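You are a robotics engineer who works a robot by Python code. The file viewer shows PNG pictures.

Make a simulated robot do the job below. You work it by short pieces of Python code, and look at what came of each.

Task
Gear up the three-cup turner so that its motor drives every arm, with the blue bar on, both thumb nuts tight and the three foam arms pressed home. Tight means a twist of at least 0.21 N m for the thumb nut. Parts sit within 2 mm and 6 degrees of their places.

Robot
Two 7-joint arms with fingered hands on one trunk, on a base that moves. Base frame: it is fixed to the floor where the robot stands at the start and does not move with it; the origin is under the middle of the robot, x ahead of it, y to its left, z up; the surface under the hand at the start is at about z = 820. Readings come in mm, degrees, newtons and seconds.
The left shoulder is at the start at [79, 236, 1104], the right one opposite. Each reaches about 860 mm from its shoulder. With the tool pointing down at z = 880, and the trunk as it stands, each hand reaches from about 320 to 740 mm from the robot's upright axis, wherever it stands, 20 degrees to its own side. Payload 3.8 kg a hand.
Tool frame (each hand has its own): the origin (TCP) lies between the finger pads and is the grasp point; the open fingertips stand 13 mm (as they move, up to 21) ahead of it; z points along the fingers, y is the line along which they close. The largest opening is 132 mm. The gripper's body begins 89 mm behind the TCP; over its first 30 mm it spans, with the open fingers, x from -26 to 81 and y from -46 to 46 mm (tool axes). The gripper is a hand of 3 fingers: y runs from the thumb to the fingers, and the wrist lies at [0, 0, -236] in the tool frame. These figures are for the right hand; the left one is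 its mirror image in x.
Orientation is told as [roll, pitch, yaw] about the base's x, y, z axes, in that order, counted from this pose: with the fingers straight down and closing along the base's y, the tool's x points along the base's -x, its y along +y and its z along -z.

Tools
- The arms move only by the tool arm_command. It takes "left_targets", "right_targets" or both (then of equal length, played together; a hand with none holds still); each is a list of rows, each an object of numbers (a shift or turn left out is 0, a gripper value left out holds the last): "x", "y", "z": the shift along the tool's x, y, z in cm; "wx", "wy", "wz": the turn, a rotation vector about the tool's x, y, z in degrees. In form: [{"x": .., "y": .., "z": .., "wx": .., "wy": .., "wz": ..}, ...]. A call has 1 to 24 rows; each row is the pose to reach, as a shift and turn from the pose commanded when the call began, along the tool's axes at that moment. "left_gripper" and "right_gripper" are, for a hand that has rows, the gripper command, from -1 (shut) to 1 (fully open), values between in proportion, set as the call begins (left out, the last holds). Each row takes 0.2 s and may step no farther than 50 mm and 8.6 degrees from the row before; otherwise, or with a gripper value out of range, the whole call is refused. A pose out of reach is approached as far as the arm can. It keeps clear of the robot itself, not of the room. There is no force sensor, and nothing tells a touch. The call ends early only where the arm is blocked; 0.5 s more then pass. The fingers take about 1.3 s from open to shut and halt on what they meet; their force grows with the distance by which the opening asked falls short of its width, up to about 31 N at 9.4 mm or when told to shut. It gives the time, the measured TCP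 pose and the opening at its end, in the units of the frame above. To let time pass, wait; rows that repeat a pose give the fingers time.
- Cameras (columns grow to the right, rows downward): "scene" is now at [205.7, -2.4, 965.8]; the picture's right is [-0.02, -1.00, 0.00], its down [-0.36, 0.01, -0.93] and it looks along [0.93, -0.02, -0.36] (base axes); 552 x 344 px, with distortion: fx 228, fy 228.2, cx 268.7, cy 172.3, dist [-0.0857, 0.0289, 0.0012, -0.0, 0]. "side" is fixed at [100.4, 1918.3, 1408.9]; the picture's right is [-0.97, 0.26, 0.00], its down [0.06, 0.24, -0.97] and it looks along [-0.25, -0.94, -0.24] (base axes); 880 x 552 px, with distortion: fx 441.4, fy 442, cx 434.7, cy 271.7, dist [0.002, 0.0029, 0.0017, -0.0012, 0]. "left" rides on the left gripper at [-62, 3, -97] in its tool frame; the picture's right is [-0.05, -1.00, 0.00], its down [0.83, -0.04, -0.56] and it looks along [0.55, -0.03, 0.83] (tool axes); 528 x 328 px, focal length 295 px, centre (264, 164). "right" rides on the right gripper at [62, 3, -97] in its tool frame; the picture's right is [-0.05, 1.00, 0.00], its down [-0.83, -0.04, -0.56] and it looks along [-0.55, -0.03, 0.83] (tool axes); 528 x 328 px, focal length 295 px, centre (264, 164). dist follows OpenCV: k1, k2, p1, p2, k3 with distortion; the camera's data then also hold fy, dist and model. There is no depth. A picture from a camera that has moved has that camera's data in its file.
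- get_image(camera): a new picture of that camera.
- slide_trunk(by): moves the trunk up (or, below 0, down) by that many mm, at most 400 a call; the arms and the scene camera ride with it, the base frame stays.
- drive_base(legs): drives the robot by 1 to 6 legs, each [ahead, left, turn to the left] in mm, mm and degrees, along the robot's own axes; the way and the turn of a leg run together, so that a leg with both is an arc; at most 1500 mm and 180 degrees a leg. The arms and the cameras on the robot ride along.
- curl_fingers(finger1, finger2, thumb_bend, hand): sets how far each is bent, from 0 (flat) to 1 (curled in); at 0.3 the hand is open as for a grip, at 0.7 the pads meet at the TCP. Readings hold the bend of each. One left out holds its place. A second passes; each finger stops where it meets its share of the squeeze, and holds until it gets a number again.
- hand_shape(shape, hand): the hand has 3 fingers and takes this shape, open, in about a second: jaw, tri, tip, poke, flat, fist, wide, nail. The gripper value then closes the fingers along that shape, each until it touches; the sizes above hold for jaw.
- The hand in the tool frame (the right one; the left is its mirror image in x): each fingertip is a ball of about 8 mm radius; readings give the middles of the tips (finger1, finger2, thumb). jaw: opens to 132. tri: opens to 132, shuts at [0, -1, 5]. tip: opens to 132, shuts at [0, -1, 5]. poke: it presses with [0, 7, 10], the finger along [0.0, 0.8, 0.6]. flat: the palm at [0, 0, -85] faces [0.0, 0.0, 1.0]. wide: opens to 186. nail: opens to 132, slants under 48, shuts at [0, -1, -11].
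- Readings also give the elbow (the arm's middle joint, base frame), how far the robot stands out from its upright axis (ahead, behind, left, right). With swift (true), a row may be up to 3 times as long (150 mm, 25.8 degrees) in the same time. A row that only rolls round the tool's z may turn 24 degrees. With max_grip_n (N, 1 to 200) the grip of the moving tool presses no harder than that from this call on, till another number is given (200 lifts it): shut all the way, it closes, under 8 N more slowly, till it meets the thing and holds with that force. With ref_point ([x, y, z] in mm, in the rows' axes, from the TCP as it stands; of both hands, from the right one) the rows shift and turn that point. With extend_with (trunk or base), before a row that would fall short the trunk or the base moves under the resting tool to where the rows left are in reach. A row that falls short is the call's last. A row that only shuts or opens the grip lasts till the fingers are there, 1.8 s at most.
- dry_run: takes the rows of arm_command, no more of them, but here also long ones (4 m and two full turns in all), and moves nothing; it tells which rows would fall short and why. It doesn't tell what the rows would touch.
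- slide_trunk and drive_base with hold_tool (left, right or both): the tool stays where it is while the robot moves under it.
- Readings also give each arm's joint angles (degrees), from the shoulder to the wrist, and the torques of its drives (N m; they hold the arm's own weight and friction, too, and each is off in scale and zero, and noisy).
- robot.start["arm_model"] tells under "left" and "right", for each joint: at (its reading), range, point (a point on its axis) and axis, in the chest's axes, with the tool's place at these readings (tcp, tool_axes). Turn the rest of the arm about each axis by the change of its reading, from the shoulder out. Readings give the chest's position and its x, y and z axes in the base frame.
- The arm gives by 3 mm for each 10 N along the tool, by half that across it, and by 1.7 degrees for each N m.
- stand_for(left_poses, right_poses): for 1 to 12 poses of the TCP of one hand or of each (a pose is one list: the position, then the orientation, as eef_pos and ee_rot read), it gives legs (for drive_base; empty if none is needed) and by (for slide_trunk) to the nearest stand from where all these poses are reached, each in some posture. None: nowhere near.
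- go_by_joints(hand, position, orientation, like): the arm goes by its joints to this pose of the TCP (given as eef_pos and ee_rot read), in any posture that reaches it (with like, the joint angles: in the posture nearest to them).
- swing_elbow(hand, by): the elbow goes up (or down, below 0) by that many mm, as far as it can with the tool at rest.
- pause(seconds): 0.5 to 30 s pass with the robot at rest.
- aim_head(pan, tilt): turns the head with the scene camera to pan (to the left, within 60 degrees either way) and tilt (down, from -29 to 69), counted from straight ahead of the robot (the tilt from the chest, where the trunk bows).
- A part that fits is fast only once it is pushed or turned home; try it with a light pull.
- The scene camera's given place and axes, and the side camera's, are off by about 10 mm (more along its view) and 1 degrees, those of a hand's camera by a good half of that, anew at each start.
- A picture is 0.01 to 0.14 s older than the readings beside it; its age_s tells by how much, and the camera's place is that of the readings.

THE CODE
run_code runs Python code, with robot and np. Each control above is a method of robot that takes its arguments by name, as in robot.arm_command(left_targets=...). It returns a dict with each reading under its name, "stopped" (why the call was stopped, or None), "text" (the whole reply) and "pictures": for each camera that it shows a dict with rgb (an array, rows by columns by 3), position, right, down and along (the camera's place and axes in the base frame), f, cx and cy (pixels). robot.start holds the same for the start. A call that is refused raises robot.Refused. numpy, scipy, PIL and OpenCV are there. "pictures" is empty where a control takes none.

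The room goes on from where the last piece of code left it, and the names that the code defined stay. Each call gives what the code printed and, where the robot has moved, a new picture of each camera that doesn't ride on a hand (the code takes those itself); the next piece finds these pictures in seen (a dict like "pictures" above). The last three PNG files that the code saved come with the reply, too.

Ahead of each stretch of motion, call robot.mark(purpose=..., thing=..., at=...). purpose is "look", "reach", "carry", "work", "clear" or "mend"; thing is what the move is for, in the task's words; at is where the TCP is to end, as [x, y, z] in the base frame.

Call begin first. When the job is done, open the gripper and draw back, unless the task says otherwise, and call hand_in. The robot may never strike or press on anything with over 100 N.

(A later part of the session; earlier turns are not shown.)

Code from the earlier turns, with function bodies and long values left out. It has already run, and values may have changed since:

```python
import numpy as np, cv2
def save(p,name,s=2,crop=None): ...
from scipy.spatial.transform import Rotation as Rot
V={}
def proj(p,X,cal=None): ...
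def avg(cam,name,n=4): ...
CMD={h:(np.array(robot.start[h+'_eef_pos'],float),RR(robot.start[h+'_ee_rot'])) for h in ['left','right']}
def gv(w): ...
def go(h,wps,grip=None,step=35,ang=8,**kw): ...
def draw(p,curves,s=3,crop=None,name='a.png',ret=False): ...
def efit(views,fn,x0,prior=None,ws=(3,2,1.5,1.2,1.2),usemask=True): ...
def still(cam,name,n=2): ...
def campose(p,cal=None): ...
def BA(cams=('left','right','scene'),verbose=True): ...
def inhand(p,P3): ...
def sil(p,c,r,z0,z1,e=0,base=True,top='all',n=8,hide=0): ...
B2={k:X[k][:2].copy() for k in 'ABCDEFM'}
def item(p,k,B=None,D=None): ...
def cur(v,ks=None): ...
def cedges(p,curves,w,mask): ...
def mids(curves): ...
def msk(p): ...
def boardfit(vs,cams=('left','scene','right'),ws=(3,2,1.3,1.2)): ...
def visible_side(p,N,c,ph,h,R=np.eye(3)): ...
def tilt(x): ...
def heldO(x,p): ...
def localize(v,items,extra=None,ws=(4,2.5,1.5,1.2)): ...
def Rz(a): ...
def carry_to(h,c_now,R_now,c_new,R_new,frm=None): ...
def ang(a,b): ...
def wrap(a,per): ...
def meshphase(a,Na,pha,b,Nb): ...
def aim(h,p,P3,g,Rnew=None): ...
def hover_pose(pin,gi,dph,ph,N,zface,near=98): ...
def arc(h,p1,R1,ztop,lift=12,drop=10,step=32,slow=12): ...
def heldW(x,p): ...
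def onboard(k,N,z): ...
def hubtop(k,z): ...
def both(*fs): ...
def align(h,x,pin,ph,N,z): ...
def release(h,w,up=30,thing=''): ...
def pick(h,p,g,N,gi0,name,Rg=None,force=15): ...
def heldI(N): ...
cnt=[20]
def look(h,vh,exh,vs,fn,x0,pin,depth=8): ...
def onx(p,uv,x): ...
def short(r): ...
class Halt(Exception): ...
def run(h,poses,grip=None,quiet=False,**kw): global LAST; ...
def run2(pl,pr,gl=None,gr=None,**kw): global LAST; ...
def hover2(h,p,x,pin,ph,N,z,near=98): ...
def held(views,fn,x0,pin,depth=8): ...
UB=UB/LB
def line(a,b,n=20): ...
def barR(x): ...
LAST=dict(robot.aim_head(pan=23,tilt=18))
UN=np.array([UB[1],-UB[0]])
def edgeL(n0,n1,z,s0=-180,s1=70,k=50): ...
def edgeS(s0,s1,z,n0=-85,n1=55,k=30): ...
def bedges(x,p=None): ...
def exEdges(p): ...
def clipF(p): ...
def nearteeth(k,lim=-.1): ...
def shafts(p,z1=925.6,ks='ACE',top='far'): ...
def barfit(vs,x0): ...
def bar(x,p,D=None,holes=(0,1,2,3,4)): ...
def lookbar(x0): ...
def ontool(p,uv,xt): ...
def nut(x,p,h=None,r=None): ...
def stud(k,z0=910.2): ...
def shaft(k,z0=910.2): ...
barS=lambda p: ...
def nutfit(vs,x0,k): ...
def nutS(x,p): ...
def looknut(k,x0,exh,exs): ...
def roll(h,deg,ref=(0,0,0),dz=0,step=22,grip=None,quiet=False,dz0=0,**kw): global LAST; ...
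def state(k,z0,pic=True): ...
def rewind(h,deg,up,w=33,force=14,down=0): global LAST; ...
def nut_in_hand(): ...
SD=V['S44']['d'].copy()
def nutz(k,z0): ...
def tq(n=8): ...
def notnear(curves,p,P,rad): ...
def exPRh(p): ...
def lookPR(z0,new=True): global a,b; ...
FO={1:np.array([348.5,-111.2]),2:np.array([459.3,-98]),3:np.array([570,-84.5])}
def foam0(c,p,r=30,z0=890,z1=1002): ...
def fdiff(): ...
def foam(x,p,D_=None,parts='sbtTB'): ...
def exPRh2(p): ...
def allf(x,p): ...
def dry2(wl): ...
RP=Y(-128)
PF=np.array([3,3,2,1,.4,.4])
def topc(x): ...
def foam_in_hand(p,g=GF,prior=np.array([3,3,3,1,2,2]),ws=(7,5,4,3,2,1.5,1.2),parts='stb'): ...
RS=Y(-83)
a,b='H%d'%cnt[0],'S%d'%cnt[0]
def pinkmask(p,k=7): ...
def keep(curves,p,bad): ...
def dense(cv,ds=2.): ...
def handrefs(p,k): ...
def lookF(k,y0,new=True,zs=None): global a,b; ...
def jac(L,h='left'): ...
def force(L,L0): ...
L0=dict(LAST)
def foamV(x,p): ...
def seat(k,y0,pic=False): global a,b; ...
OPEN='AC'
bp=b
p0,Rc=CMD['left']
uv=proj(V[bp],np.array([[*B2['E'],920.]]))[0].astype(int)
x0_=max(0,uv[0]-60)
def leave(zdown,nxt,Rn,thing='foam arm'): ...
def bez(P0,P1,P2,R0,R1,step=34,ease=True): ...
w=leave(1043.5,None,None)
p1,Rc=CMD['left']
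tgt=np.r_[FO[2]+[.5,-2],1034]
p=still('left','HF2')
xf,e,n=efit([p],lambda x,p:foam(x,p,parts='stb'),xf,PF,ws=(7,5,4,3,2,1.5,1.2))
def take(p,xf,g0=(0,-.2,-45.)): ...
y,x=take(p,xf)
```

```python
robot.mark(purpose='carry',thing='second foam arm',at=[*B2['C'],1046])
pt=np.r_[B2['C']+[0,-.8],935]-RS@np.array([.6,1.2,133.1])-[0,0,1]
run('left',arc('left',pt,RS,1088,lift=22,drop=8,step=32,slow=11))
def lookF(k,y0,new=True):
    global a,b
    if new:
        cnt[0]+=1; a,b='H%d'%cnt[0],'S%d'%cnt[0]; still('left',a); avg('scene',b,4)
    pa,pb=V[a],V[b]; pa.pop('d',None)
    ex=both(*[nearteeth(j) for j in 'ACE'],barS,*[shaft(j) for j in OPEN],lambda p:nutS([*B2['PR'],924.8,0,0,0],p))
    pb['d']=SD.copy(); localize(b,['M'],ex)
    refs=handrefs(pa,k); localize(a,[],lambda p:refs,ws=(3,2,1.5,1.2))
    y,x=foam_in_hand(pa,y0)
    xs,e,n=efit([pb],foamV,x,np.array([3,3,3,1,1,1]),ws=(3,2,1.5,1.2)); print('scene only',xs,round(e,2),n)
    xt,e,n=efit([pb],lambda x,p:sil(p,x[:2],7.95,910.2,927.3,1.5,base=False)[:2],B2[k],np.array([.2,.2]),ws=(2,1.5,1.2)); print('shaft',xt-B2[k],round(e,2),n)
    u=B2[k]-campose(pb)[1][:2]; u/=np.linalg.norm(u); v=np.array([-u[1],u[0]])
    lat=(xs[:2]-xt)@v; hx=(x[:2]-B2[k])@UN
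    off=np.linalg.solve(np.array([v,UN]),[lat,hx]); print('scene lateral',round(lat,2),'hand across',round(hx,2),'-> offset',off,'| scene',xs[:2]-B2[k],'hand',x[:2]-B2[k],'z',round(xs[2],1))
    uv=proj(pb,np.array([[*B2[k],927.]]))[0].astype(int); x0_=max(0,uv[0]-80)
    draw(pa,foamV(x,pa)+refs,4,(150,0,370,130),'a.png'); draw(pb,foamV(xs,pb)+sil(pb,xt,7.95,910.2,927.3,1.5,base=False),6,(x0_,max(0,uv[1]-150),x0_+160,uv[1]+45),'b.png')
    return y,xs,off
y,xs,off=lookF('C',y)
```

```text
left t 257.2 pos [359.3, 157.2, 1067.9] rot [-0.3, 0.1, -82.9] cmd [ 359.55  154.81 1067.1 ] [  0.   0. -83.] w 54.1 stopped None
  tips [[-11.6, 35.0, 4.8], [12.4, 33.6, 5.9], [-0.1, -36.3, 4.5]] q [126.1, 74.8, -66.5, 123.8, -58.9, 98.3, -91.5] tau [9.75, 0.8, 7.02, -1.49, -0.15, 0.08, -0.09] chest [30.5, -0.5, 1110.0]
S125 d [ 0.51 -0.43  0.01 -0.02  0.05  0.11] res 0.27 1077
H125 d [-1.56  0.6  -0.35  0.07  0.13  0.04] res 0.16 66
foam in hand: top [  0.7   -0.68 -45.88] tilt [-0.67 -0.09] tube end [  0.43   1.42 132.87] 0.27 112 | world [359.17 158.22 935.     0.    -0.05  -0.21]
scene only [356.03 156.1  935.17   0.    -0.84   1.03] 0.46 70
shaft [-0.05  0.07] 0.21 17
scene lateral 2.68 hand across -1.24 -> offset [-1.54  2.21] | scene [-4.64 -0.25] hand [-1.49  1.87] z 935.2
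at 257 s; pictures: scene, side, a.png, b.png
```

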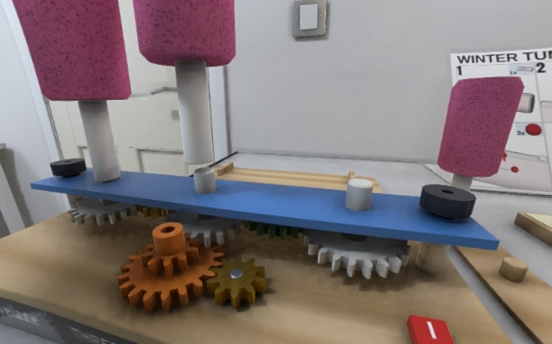

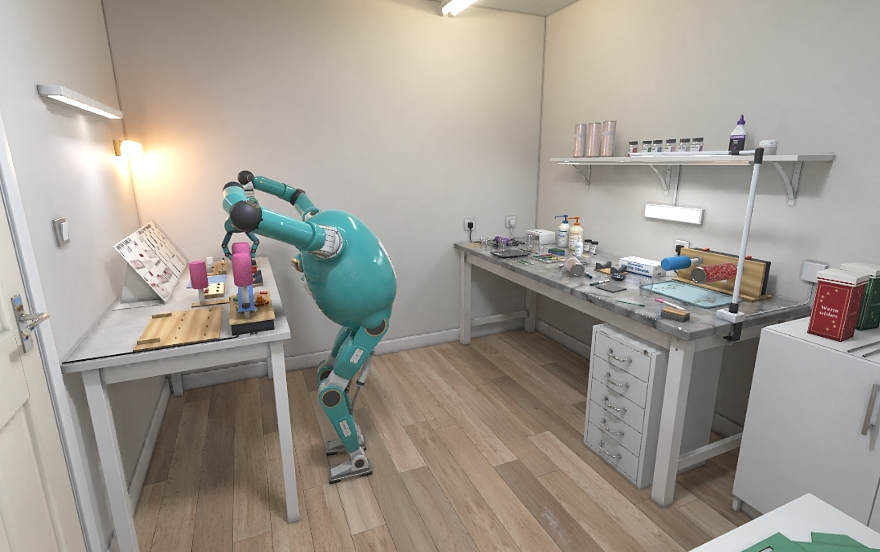

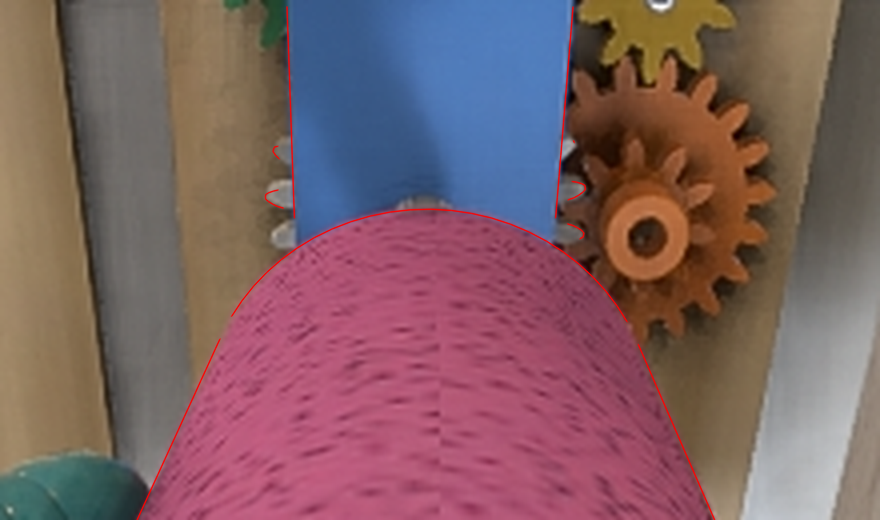

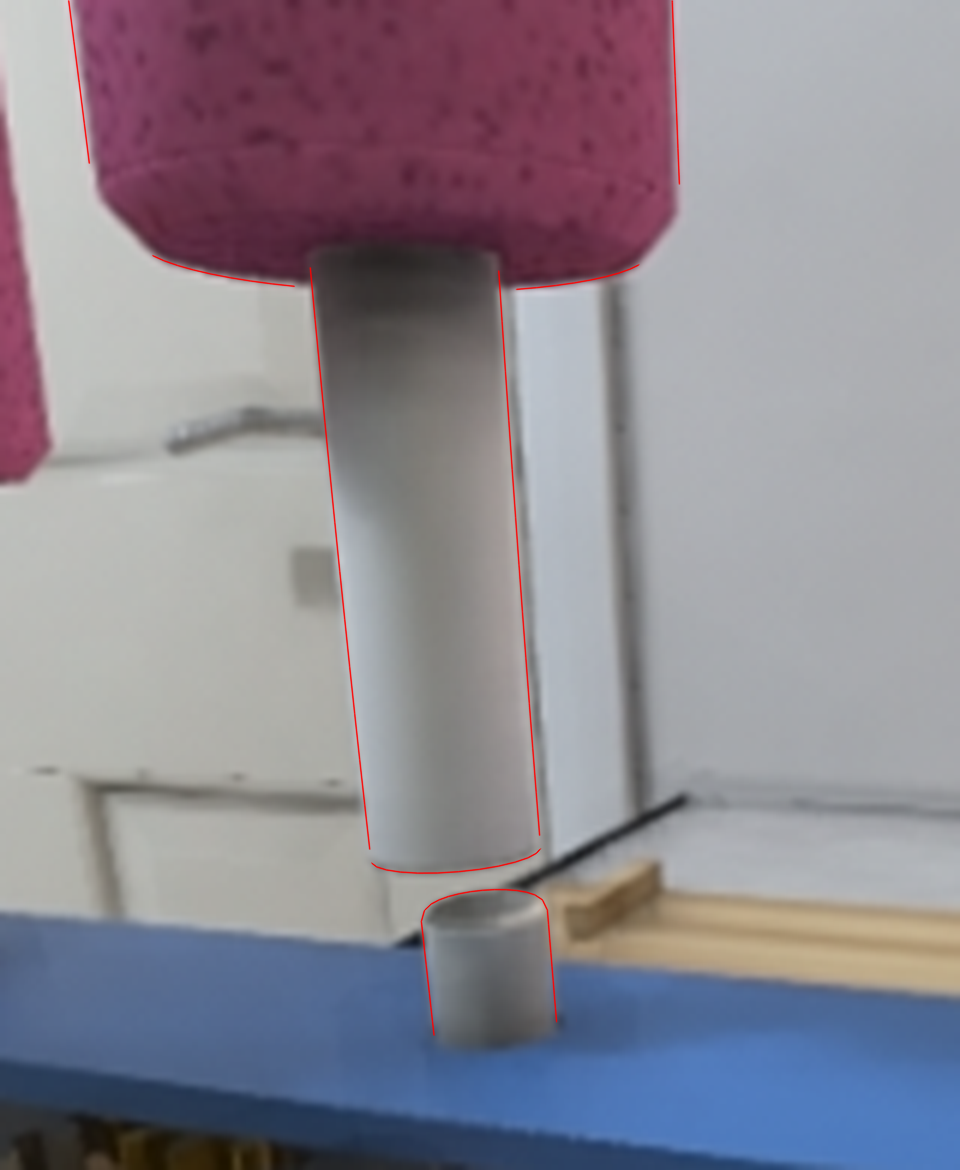

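```python
p0,Rc=CMD['left']
run('left',[(p0+[.5,-1.0,-2.5],Rc),(p0+[.9,-1.8,-5.2],Rc)])
y,xs,off=lookF('C',y)
```

```text
left t 258.0 pos [360.3, 155.9, 1063.7] rot [-0.3, 0.1, -82.9] cmd [ 360.45  153.01 1061.9 ] [  0.   0. -83.] w 54.1 stopped None
  tips [[-11.6, 35.0, 4.8], [12.4, 33.6, 5.9], [-0.1, -36.3, 4.5]] q [125.6, 74.3, -66.7, 123.9, -59.5, 97.9, -91.3] tau [9.45, 1.94, 7.33, -1.48, -0.18, -0.07, -0.11] chest [30.5, -0.6, 1110.0]
S126 d [ 0.43 -0.43  0.12 -0.02  0.05  0.11] res 0.26 1068
H126 d [ 0.08  0.4  -0.27  0.04 -0.02  0.01] res 0.13 59
foam in hand: top [  0.7   -0.66 -45.87] tilt [-0.65 -0.09] tube end [  0.41   1.36 132.88] 0.26 111 | world [360.07 155.84 930.53   0.     0.02  -0.37]
scene only [358.72 156.08 930.72   0.     0.05   0.71] 0.17 73
shaft [-0.06  0.08] 0.17 17
scene lateral 0.93 hand across -0.65 -> offset [-0.74  0.59] | scene [-1.94 -0.27] hand [-0.59 -0.51] z 930.7
at 258 s; pictures: scene, side, a.png, b.png
```

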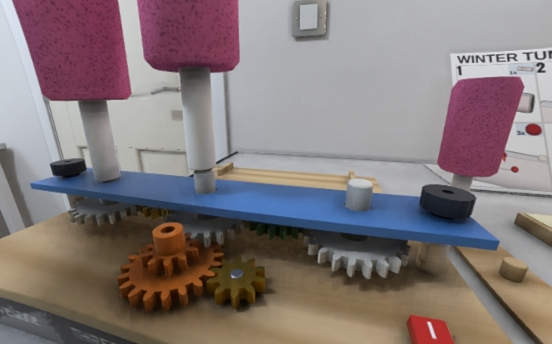

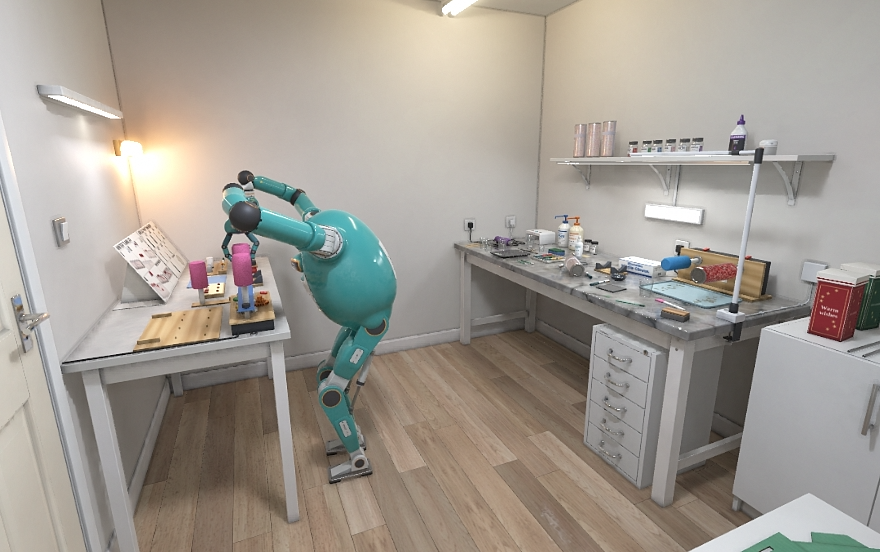

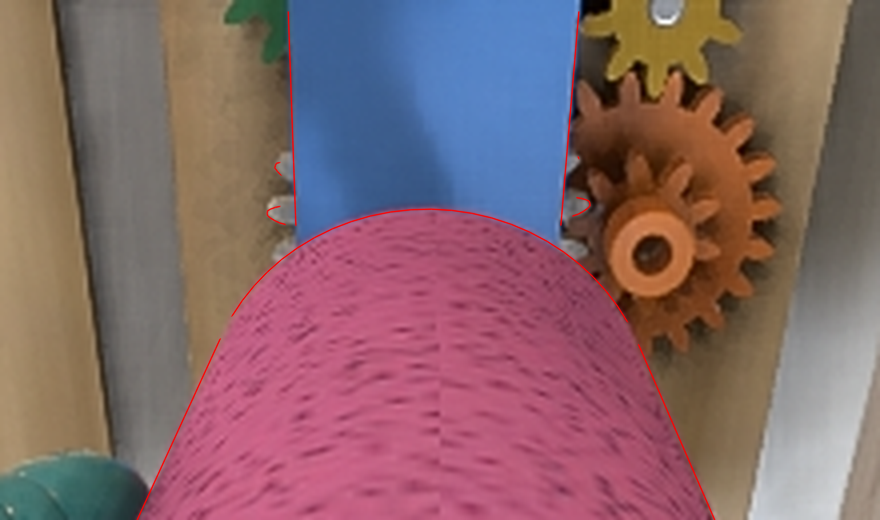

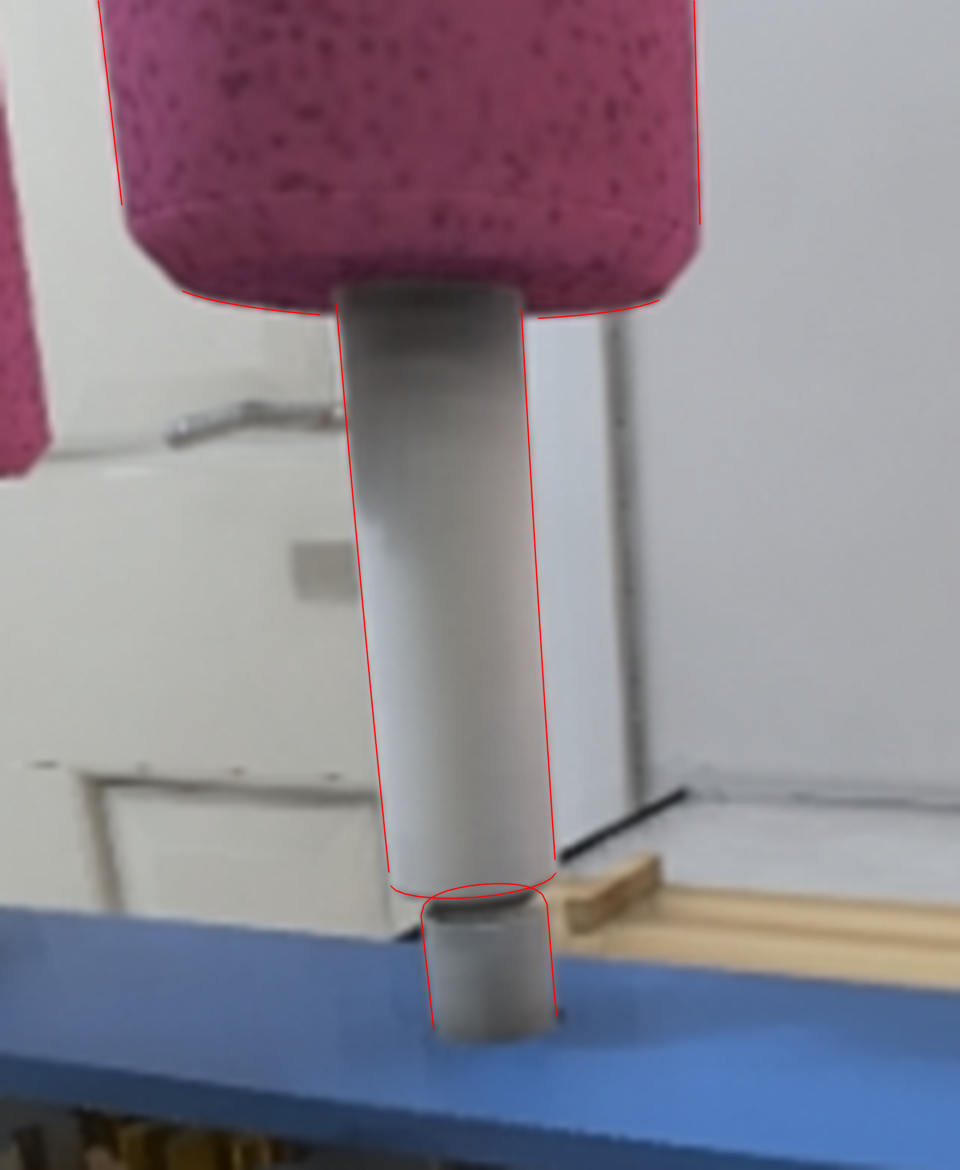

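```python
def fit_on(k,corr,ztube,y):
    global L0,OPEN
    L0=dict(LAST); p0,Rc=CMD['left']; c=np.r_[corr,0]; zc=p0[2]-(ztube-912.65)
    robot.mark(purpose='work',thing='foam arm',at=[*B2[k],1045])
    z1=p0[2]-(ztube-921)
    go('left',[(p0+c-[0,0,1.5],Rc,3),(np.r_[(p0+c)[:2],z1],Rc,3)],quiet=True)
    F=force(LAST,L0); print('entered? force',F,LAST['left_eef_pos'])
    OPEN=OPEN.replace(k,'')
    y,xs=seat(k,y,True)
    assert F[2]>-5 and xs[2]<923, 'not entered'
    p1=CMD['left'][0]
    go('left',[(np.r_[p1[:2],zc],Rc,3),(np.r_[p1[:2],zc-11.5],Rc,2.3)],quiet=True)
    F=force(LAST,L0); print('pressed: force',F,LAST['left_eef_pos'],zc)
    y,xs=seat(k,y,True)
    return y,xs,zc
y,xs,zc=fit_on('C',[.6,-.3],xs[2],y)
```

```text
entered? force [-0.62  0.59  0.17] [359.4, 154.7, 1053.8]
S127 d [ 0.41 -0.51  0.13 -0.02  0.06  0.11] res 0.27 1048
foam in hand: top [  0.74  -0.7  -45.85] tilt [-0.68 -0.11] tube end [  0.41   1.43 132.9 ] 0.24 111 | world [361.18 154.18 921.9    0.     0.02  -0.39]
scene [360.12 156.39 921.03  -0.     0.42   0.11] 0.17 80
pressed: force [ -0.25  -0.18 -23.13] [360.8, 153.0, 1044.9] 1043.829796012506
S128 d [ 0.38 -0.49  0.08 -0.01  0.05  0.14] res 0.29 1050
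foam in hand: top [  0.12  -0.87 -47.49] tilt [-0.56  0.6 ] tube end [  2.     0.89 131.26] 0.25 106 | world [361.21 153.85 912.67   0.     0.32  -0.45]
scene [360.31 156.06 912.67  -0.     0.83   0.  ] 0.16 83
at 261 s; pictures: scene, side, b.png, c.png
```

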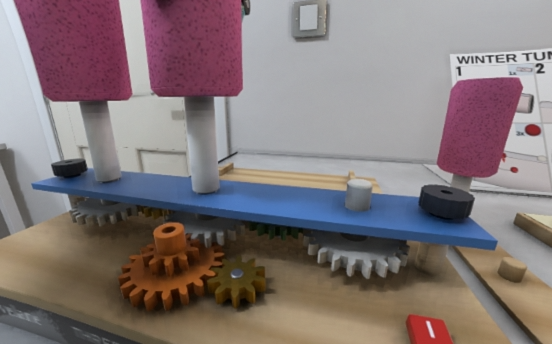

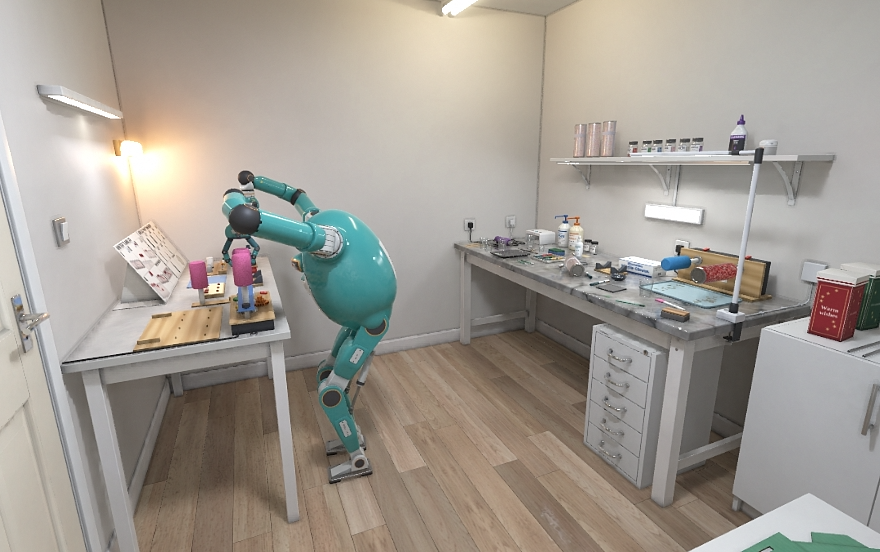

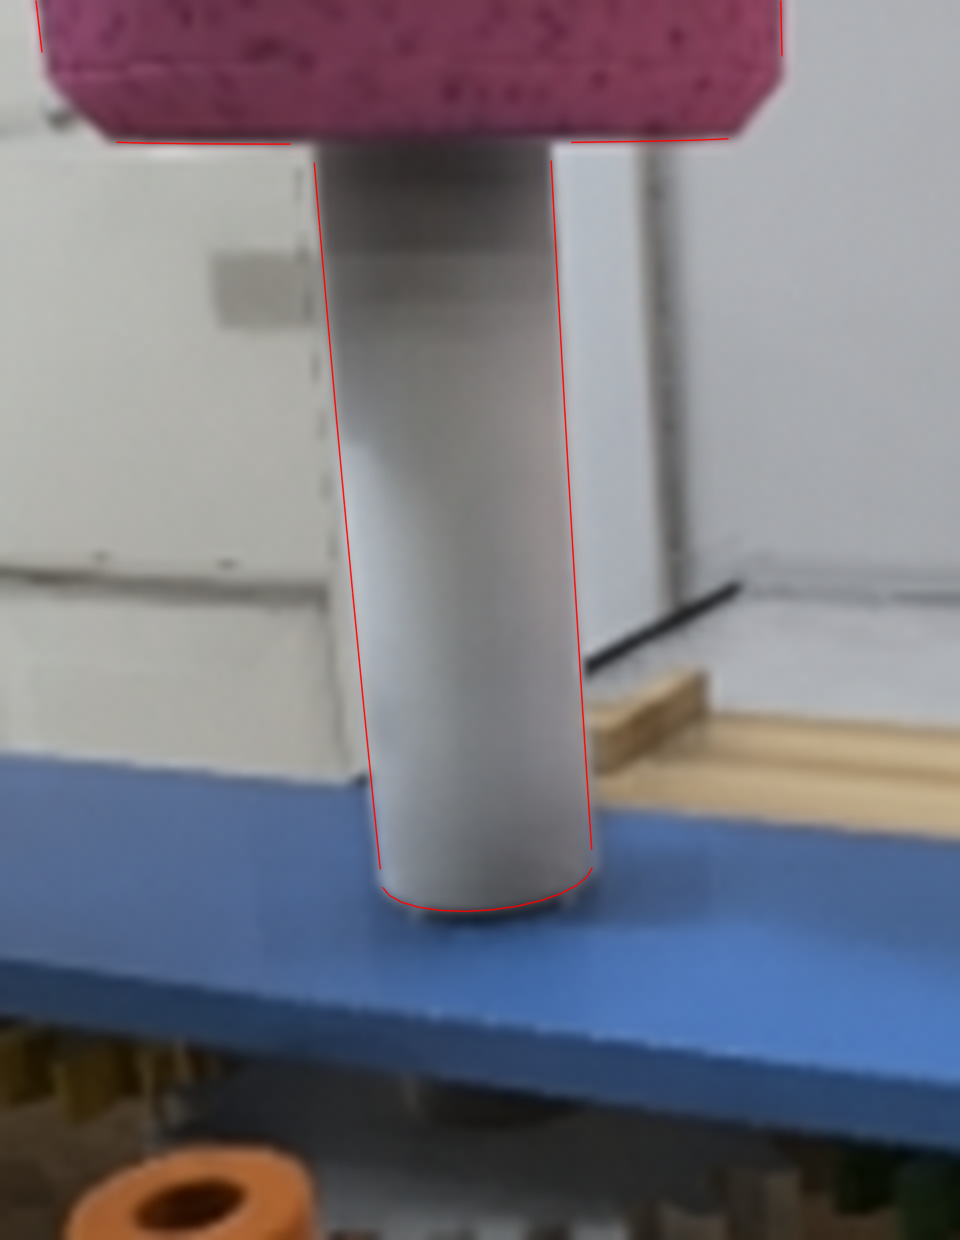

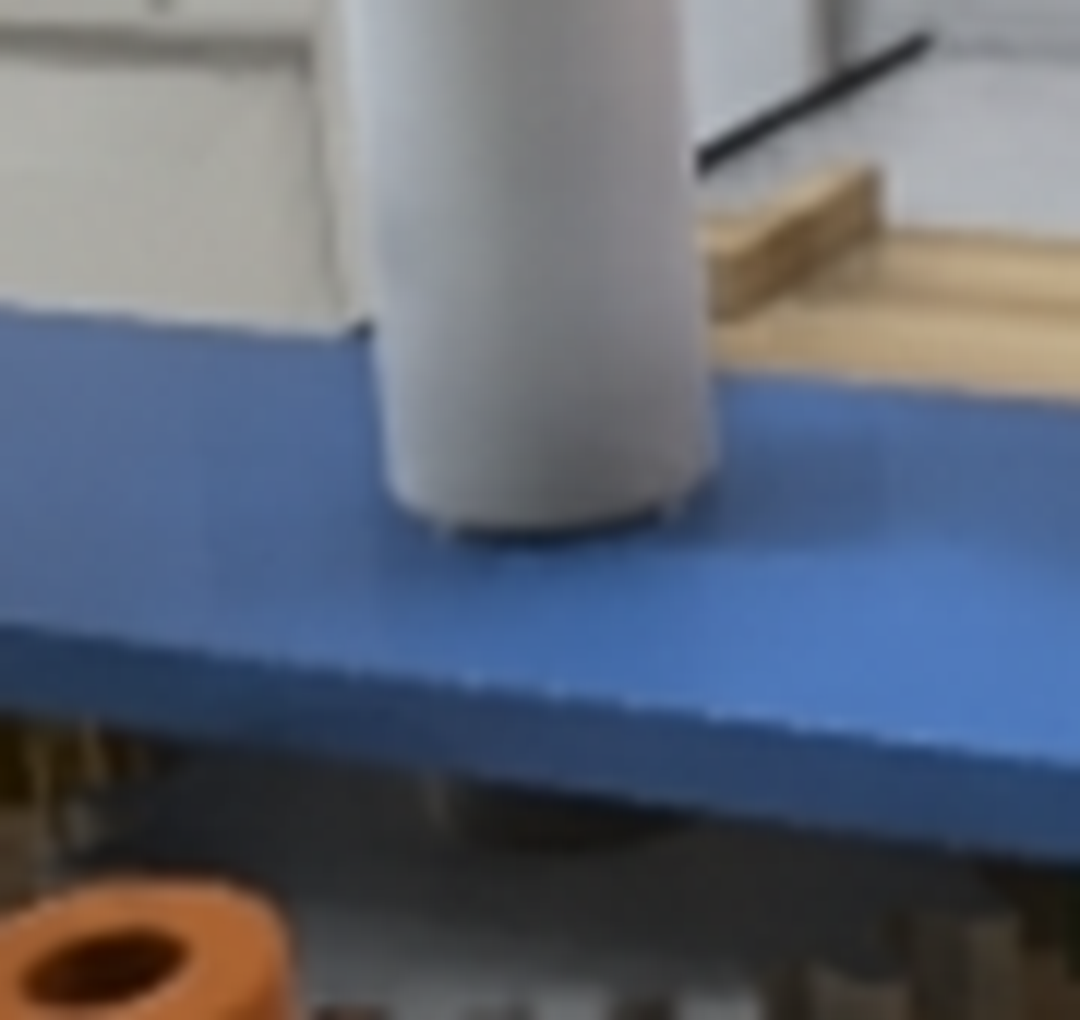

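```python
def pull(k,zc,y):
    p0,Rc=CMD['left']
    go('left',[(np.r_[p0[:2],zc+3.4],Rc,4)],quiet=True)
    F=force(LAST,L0); print('pull: force',F,LAST['left_eef_pos'])
    y,xs=seat(k,y,True); return F,xs
F,xs=pull('C',zc,y)
assert F[2]>4.5 and xs[2]<914, 'not fast?'
w=leave(zc-1.5,None,None,'second foam arm')
run('left',w,quiet=True)
robot.mark(purpose='reach',thing='third foam arm',at=[*FO[3],960])
p1,Rc=CMD['left']; tgt=np.r_[FO[3]+[.5,-1],1034]
run('left',bez(p1,p1+(-Rc[:,0])*50+[0,0,4],tgt,Rc,RS,36))
p=still('left','HF3'); xf=np.array([*FO[3],826.2,0,0,0.])
xf,e,n=efit([p],lambda x,p:foam(x,p,parts='stb'),xf,PF,ws=(7,5,4,3,2,1.5,1.2)); print(xf,e,n,'top',topc(xf),inhand(p,topc(xf)))
draw(p,foam(xf,p,parts='stb'),2.5,name='a.png')
```

```text
pull: force [ 0.35 -0.56  5.87] [360.9, 154.1, 1047.1]
S129 d [ 0.52 -0.45  0.03 -0.02  0.05  0.12] res 0.31 1056
foam in hand: top [  0.64  -0.8  -45.89] tilt [-0.51  0.05] tube end [  0.81   0.8  132.87] 0.25 109 | world [361.3  153.95 914.57   0.     0.1   -0.18]
scene [359.85 155.87 913.56   0.     0.47   0.42] 0.17 82
open 85.0
left t 267.8 pos [568.3, -83.0, 1035.3] rot [-0.5, 0.1, -82.9] cmd [ 568.23  -84.53 1034.  ] [  0.   0. -83.] w 84.7 stopped None
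  tips [[-12.5, 52.0, 5.3], [12.6, 51.9, 4.3], [0.4, -52.6, 3.1]] q [130.6, 15.2, -77.0, 38.6, -76.4, 100.2, -120.1] tau [16.73, 6.62, 5.74, -0.04, -0.21, 0.0, -0.05] chest [29.0, -0.5, 1110.6]
[571.07 -84.89 826.27  -0.    -0.27  -0.19] 0.18089517536080468 123 top [ 570.47  -84.03 1005.03] [-0.22  1.82 31.4 ]
at 268 s; pictures: scene, side, b.png, c.png, a.png
```

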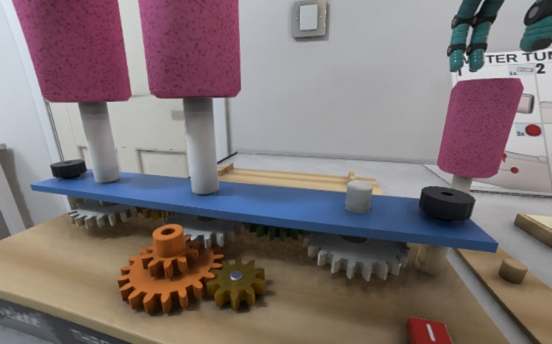

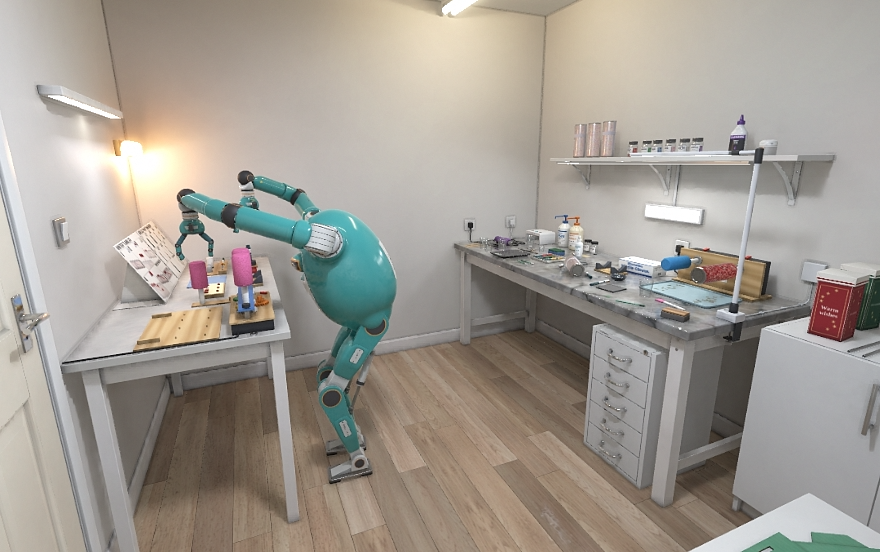

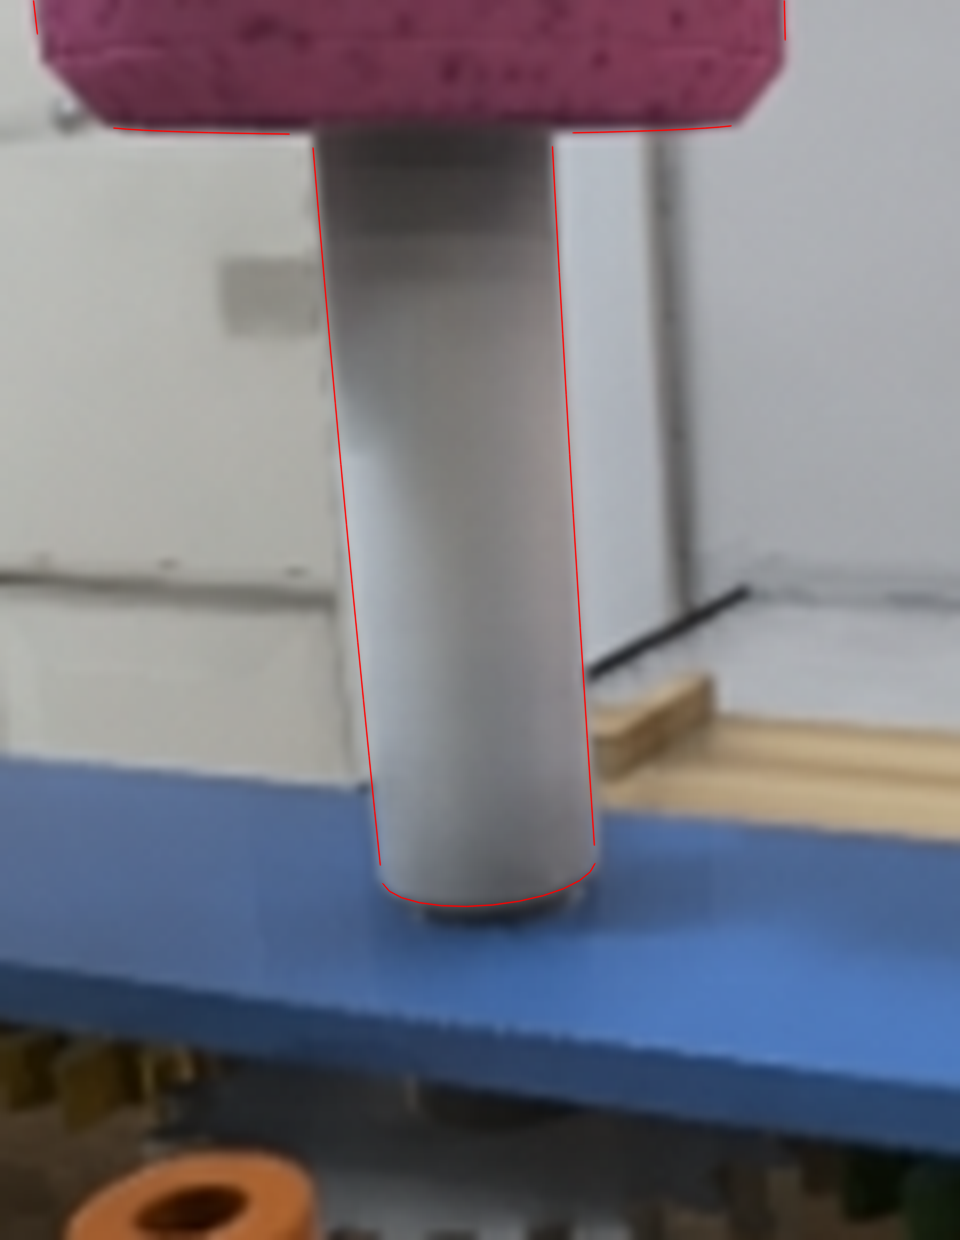

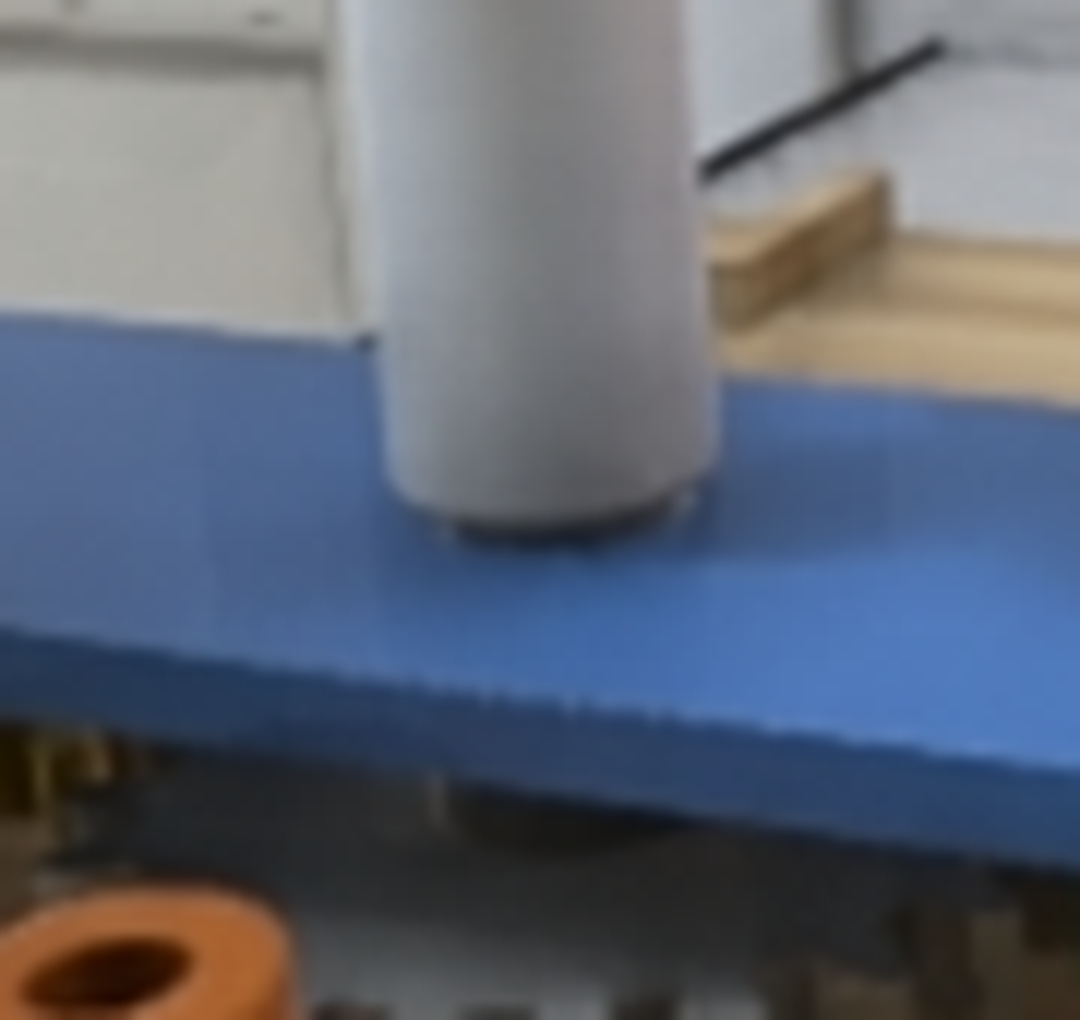

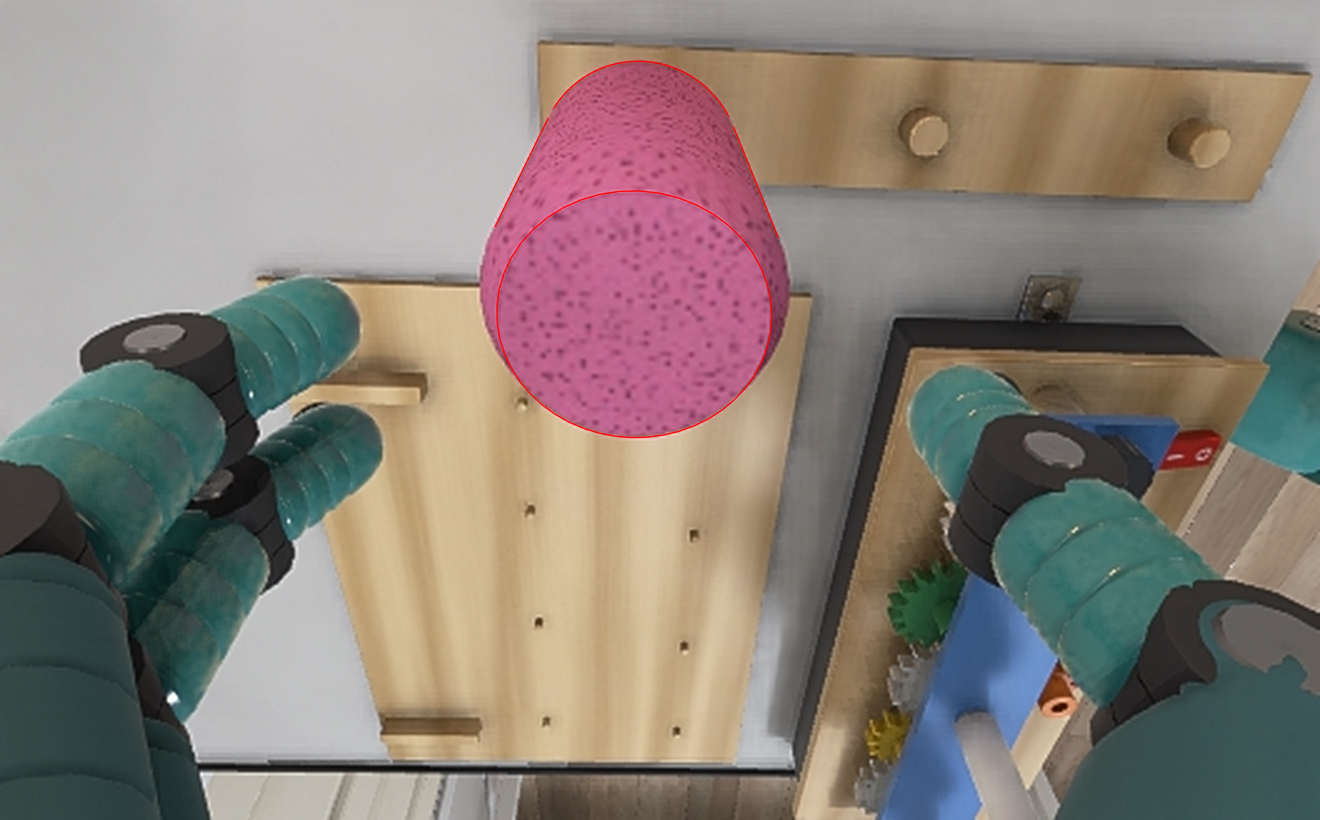

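```python
print('elbow',LAST['left_elbow'])
def standing(ks):
    cnt[0]+=1; b='S%d'%cnt[0]; avg('scene',b,4); pb=V[b]; pb['d']=SD.copy()
    ex=both(*[nearteeth(j) for j in 'ACE'],barS,*[shaft(j) for j in OPEN],lambda p:nutS([*B2['PR'],924.8,0,0,0],p))
    localize(b,['M'],ex); o=[]
    for k in ks:
        xs,e,n=efit([pb],foamV,[*B2[k],912.7,0,0,0],np.array([.5,.5,3,1,1,1]),ws=(3,2,1.5,1.2)); print(k,xs[:2]-B2[k],xs[2:],round(e,2),n); o+=foamV(xs,pb)
    return b,o
b,o=standing('CE')
def gearz(v,k):
    f=nearteeth(k); pb=V[v]
    x,e,n=efit([pb],lambda x,p:[c+[0,0,x[0]] for c in f(p)],[0.],np.array([3.]),ws=(2,1.5,1.2)); return round(x[0],2),n
def barz(v,k):
    pb=V[v]; cs=[dense(c) for c in barS(pb)]; cs=[c[np.abs((c[:,:2]-B2[k])@UB)<40] for c in cs]; cs=[c for c in cs if len(c)>3]
    x,e,n=efit([pb],lambda x,p:[c+[0,0,x[0]] for c in cs],[0.],np.array([3.]),ws=(2,1.5,1.2)); return round(x[0],2),n
for v,k in(('S123','E'),('S124','E'),(b,'E'),('S128','C'),('S129','C'),(b,'C')): print(v,k,gearz(v,k),barz(v,k))
save(V['S128'],'a.png',10,(160,165,280,265)); save(V['S129'],'b.png',10,(160,165,280,265))
```

```text
elbow [367.5, 133.5, 1213.9]
S130 d [ 0.43 -0.59  0.11 -0.01  0.07  0.12] res 0.26 1045
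C [ 0.03 -0.12] [912.63  -0.    -0.14   0.44] 0.14 85
E [-0.39  0.16] [912.67   0.     0.04   0.15] 0.12 92
S123 E (np.float64(-0.26), 186) (np.float64(0.2), 114)
S124 E (np.float64(0.36), 182) (np.float64(-0.04), 110)
S130 E (np.float64(-0.25), 176) (np.float64(0.15), 112)
S128 C (np.float64(-0.54), 179) (np.float64(0.02), 106)
S129 C (np.float64(0.41), 173) (np.float64(-0.01), 110)
S130 C (np.float64(-0.09), 180) (np.float64(-0.03), 106)
at 268 s; pictures: a.png, b.png
```

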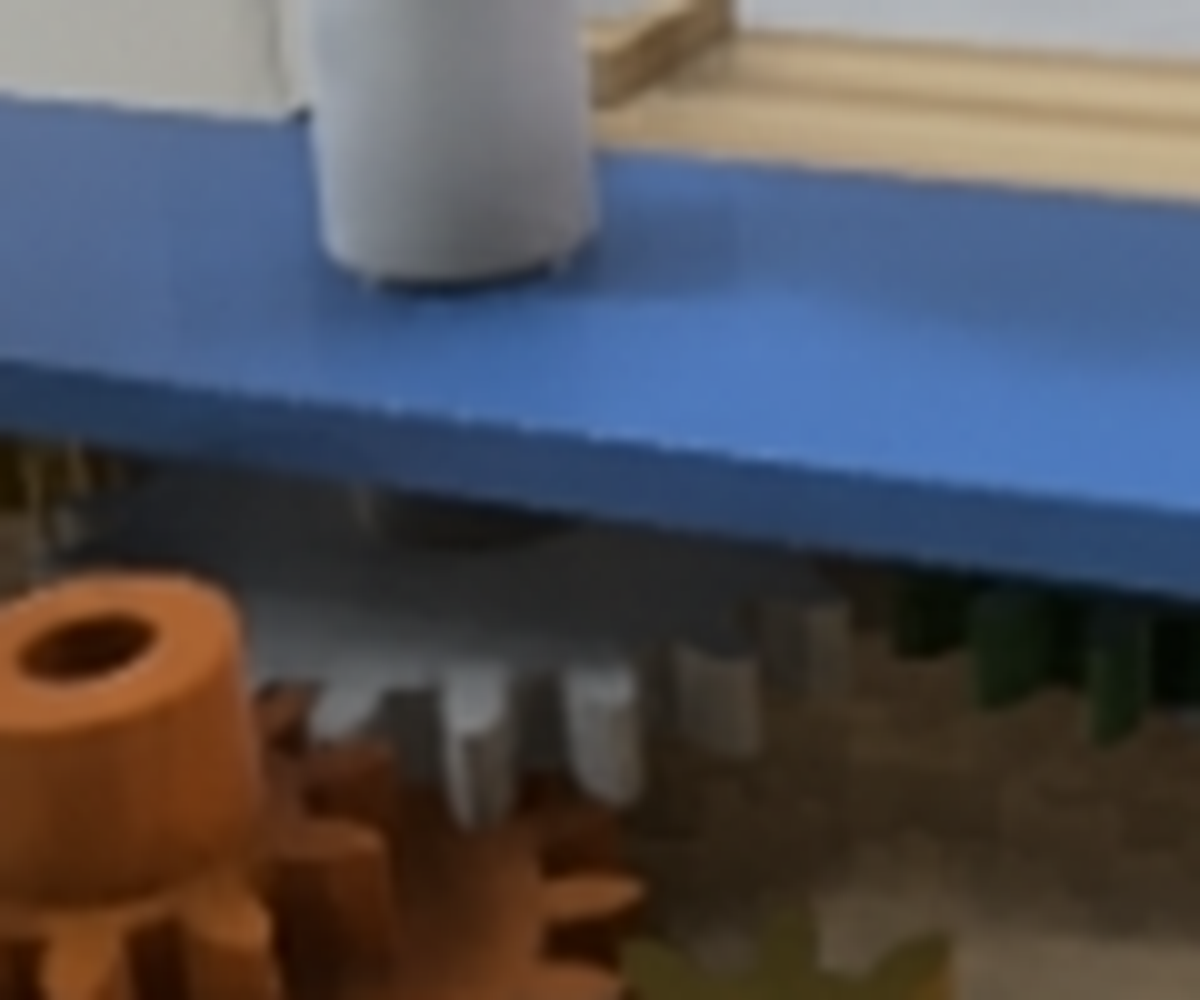

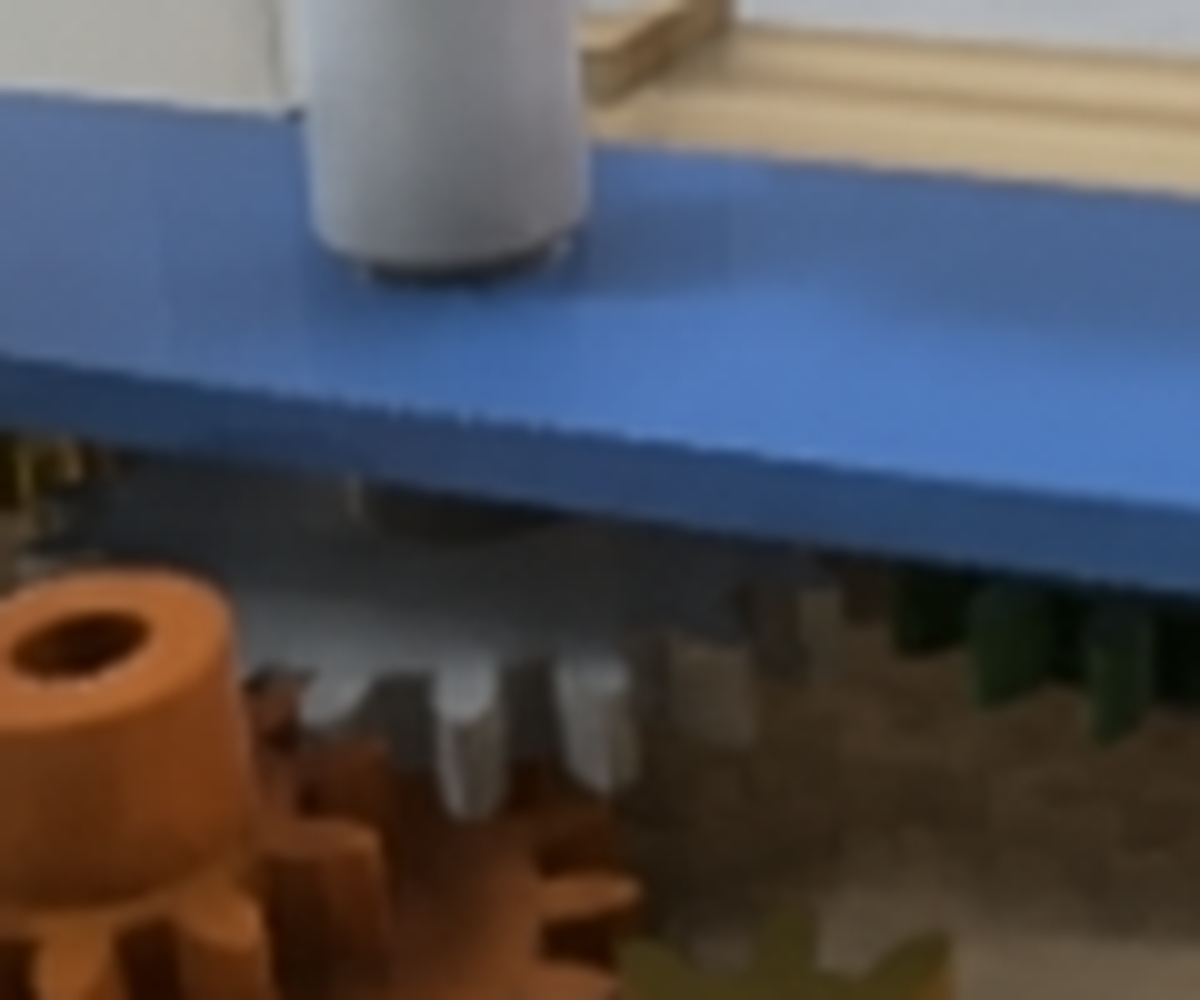

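```python
def fk(q,L=None,h='left'):
    L=L or LAST; m=robot.start['arm_model'][h]; dq=np.array(q)-np.array(m['at']); T=np.eye(4); P=[];A=[]
    for i in range(7):
        pt_=np.array(m['point'][i]); ax=np.array(m['axis'][i]); ax=ax/np.linalg.norm(ax)
        P.append(T[:3,:3]@pt_+T[:3,3]); A.append(T[:3,:3]@ax)
        Ri=Rot.from_rotvec(ax*np.radians(dq[i])).as_matrix(); Ti=np.eye(4); Ti[:3,:3]=Ri; Ti[:3,3]=pt_-Ri@pt_; T=T@Ti
    C=np.array(L['chest axes']).T; c=np.array(L['chest position'])
    return np.array(P)@C.T+c,np.array(A)@C.T,C@(T[:3,:3]@np.array(m['tcp'])+T[:3,3])+c
for q in([126.8,23.9,-67.8,74.2,-77.3,101,-137.6],[121.9,24.5,-73.2,80.2,-80.6,93.4,-135.1],LAST['left_joint angles']):
    P,A,t=fk(q); print(P[3],t)
q=np.array(LAST['left_joint angles'],float)
for i in range(77):
    P,A,t=fk(q); J=np.r_[np.cross(A,t-P).T,A.T*300]; q+=np.degrees(np.linalg.pinv(J)@np.array([0,0,-1,0,0,0.]))
P,A,t=fk(q); print('predicted',q,P[2:5],t)
save(seen['side'],'a.png',6,(150,170,350,330))
```

```text
[ 382.84  182.9  1210.91] [ 459.38  -99.12 1037.47]
[ 390.97  192.92 1181.49] [459.13 -98.21 968.62]
[ 369.17  130.98 1213.32] [ 566.89  -83.95 1034.69]
predicted [ 123.45   16.94  -79.2    47.68  -78.93   92.83 -115.66] [[ 168.8   216.87 1140.49]
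 [ 383.6   150.1  1175.39]
 [ 459.4    86.03 1185.02]] [566.78 -83.95 957.68]
at 268 s; pictures: a.png
```

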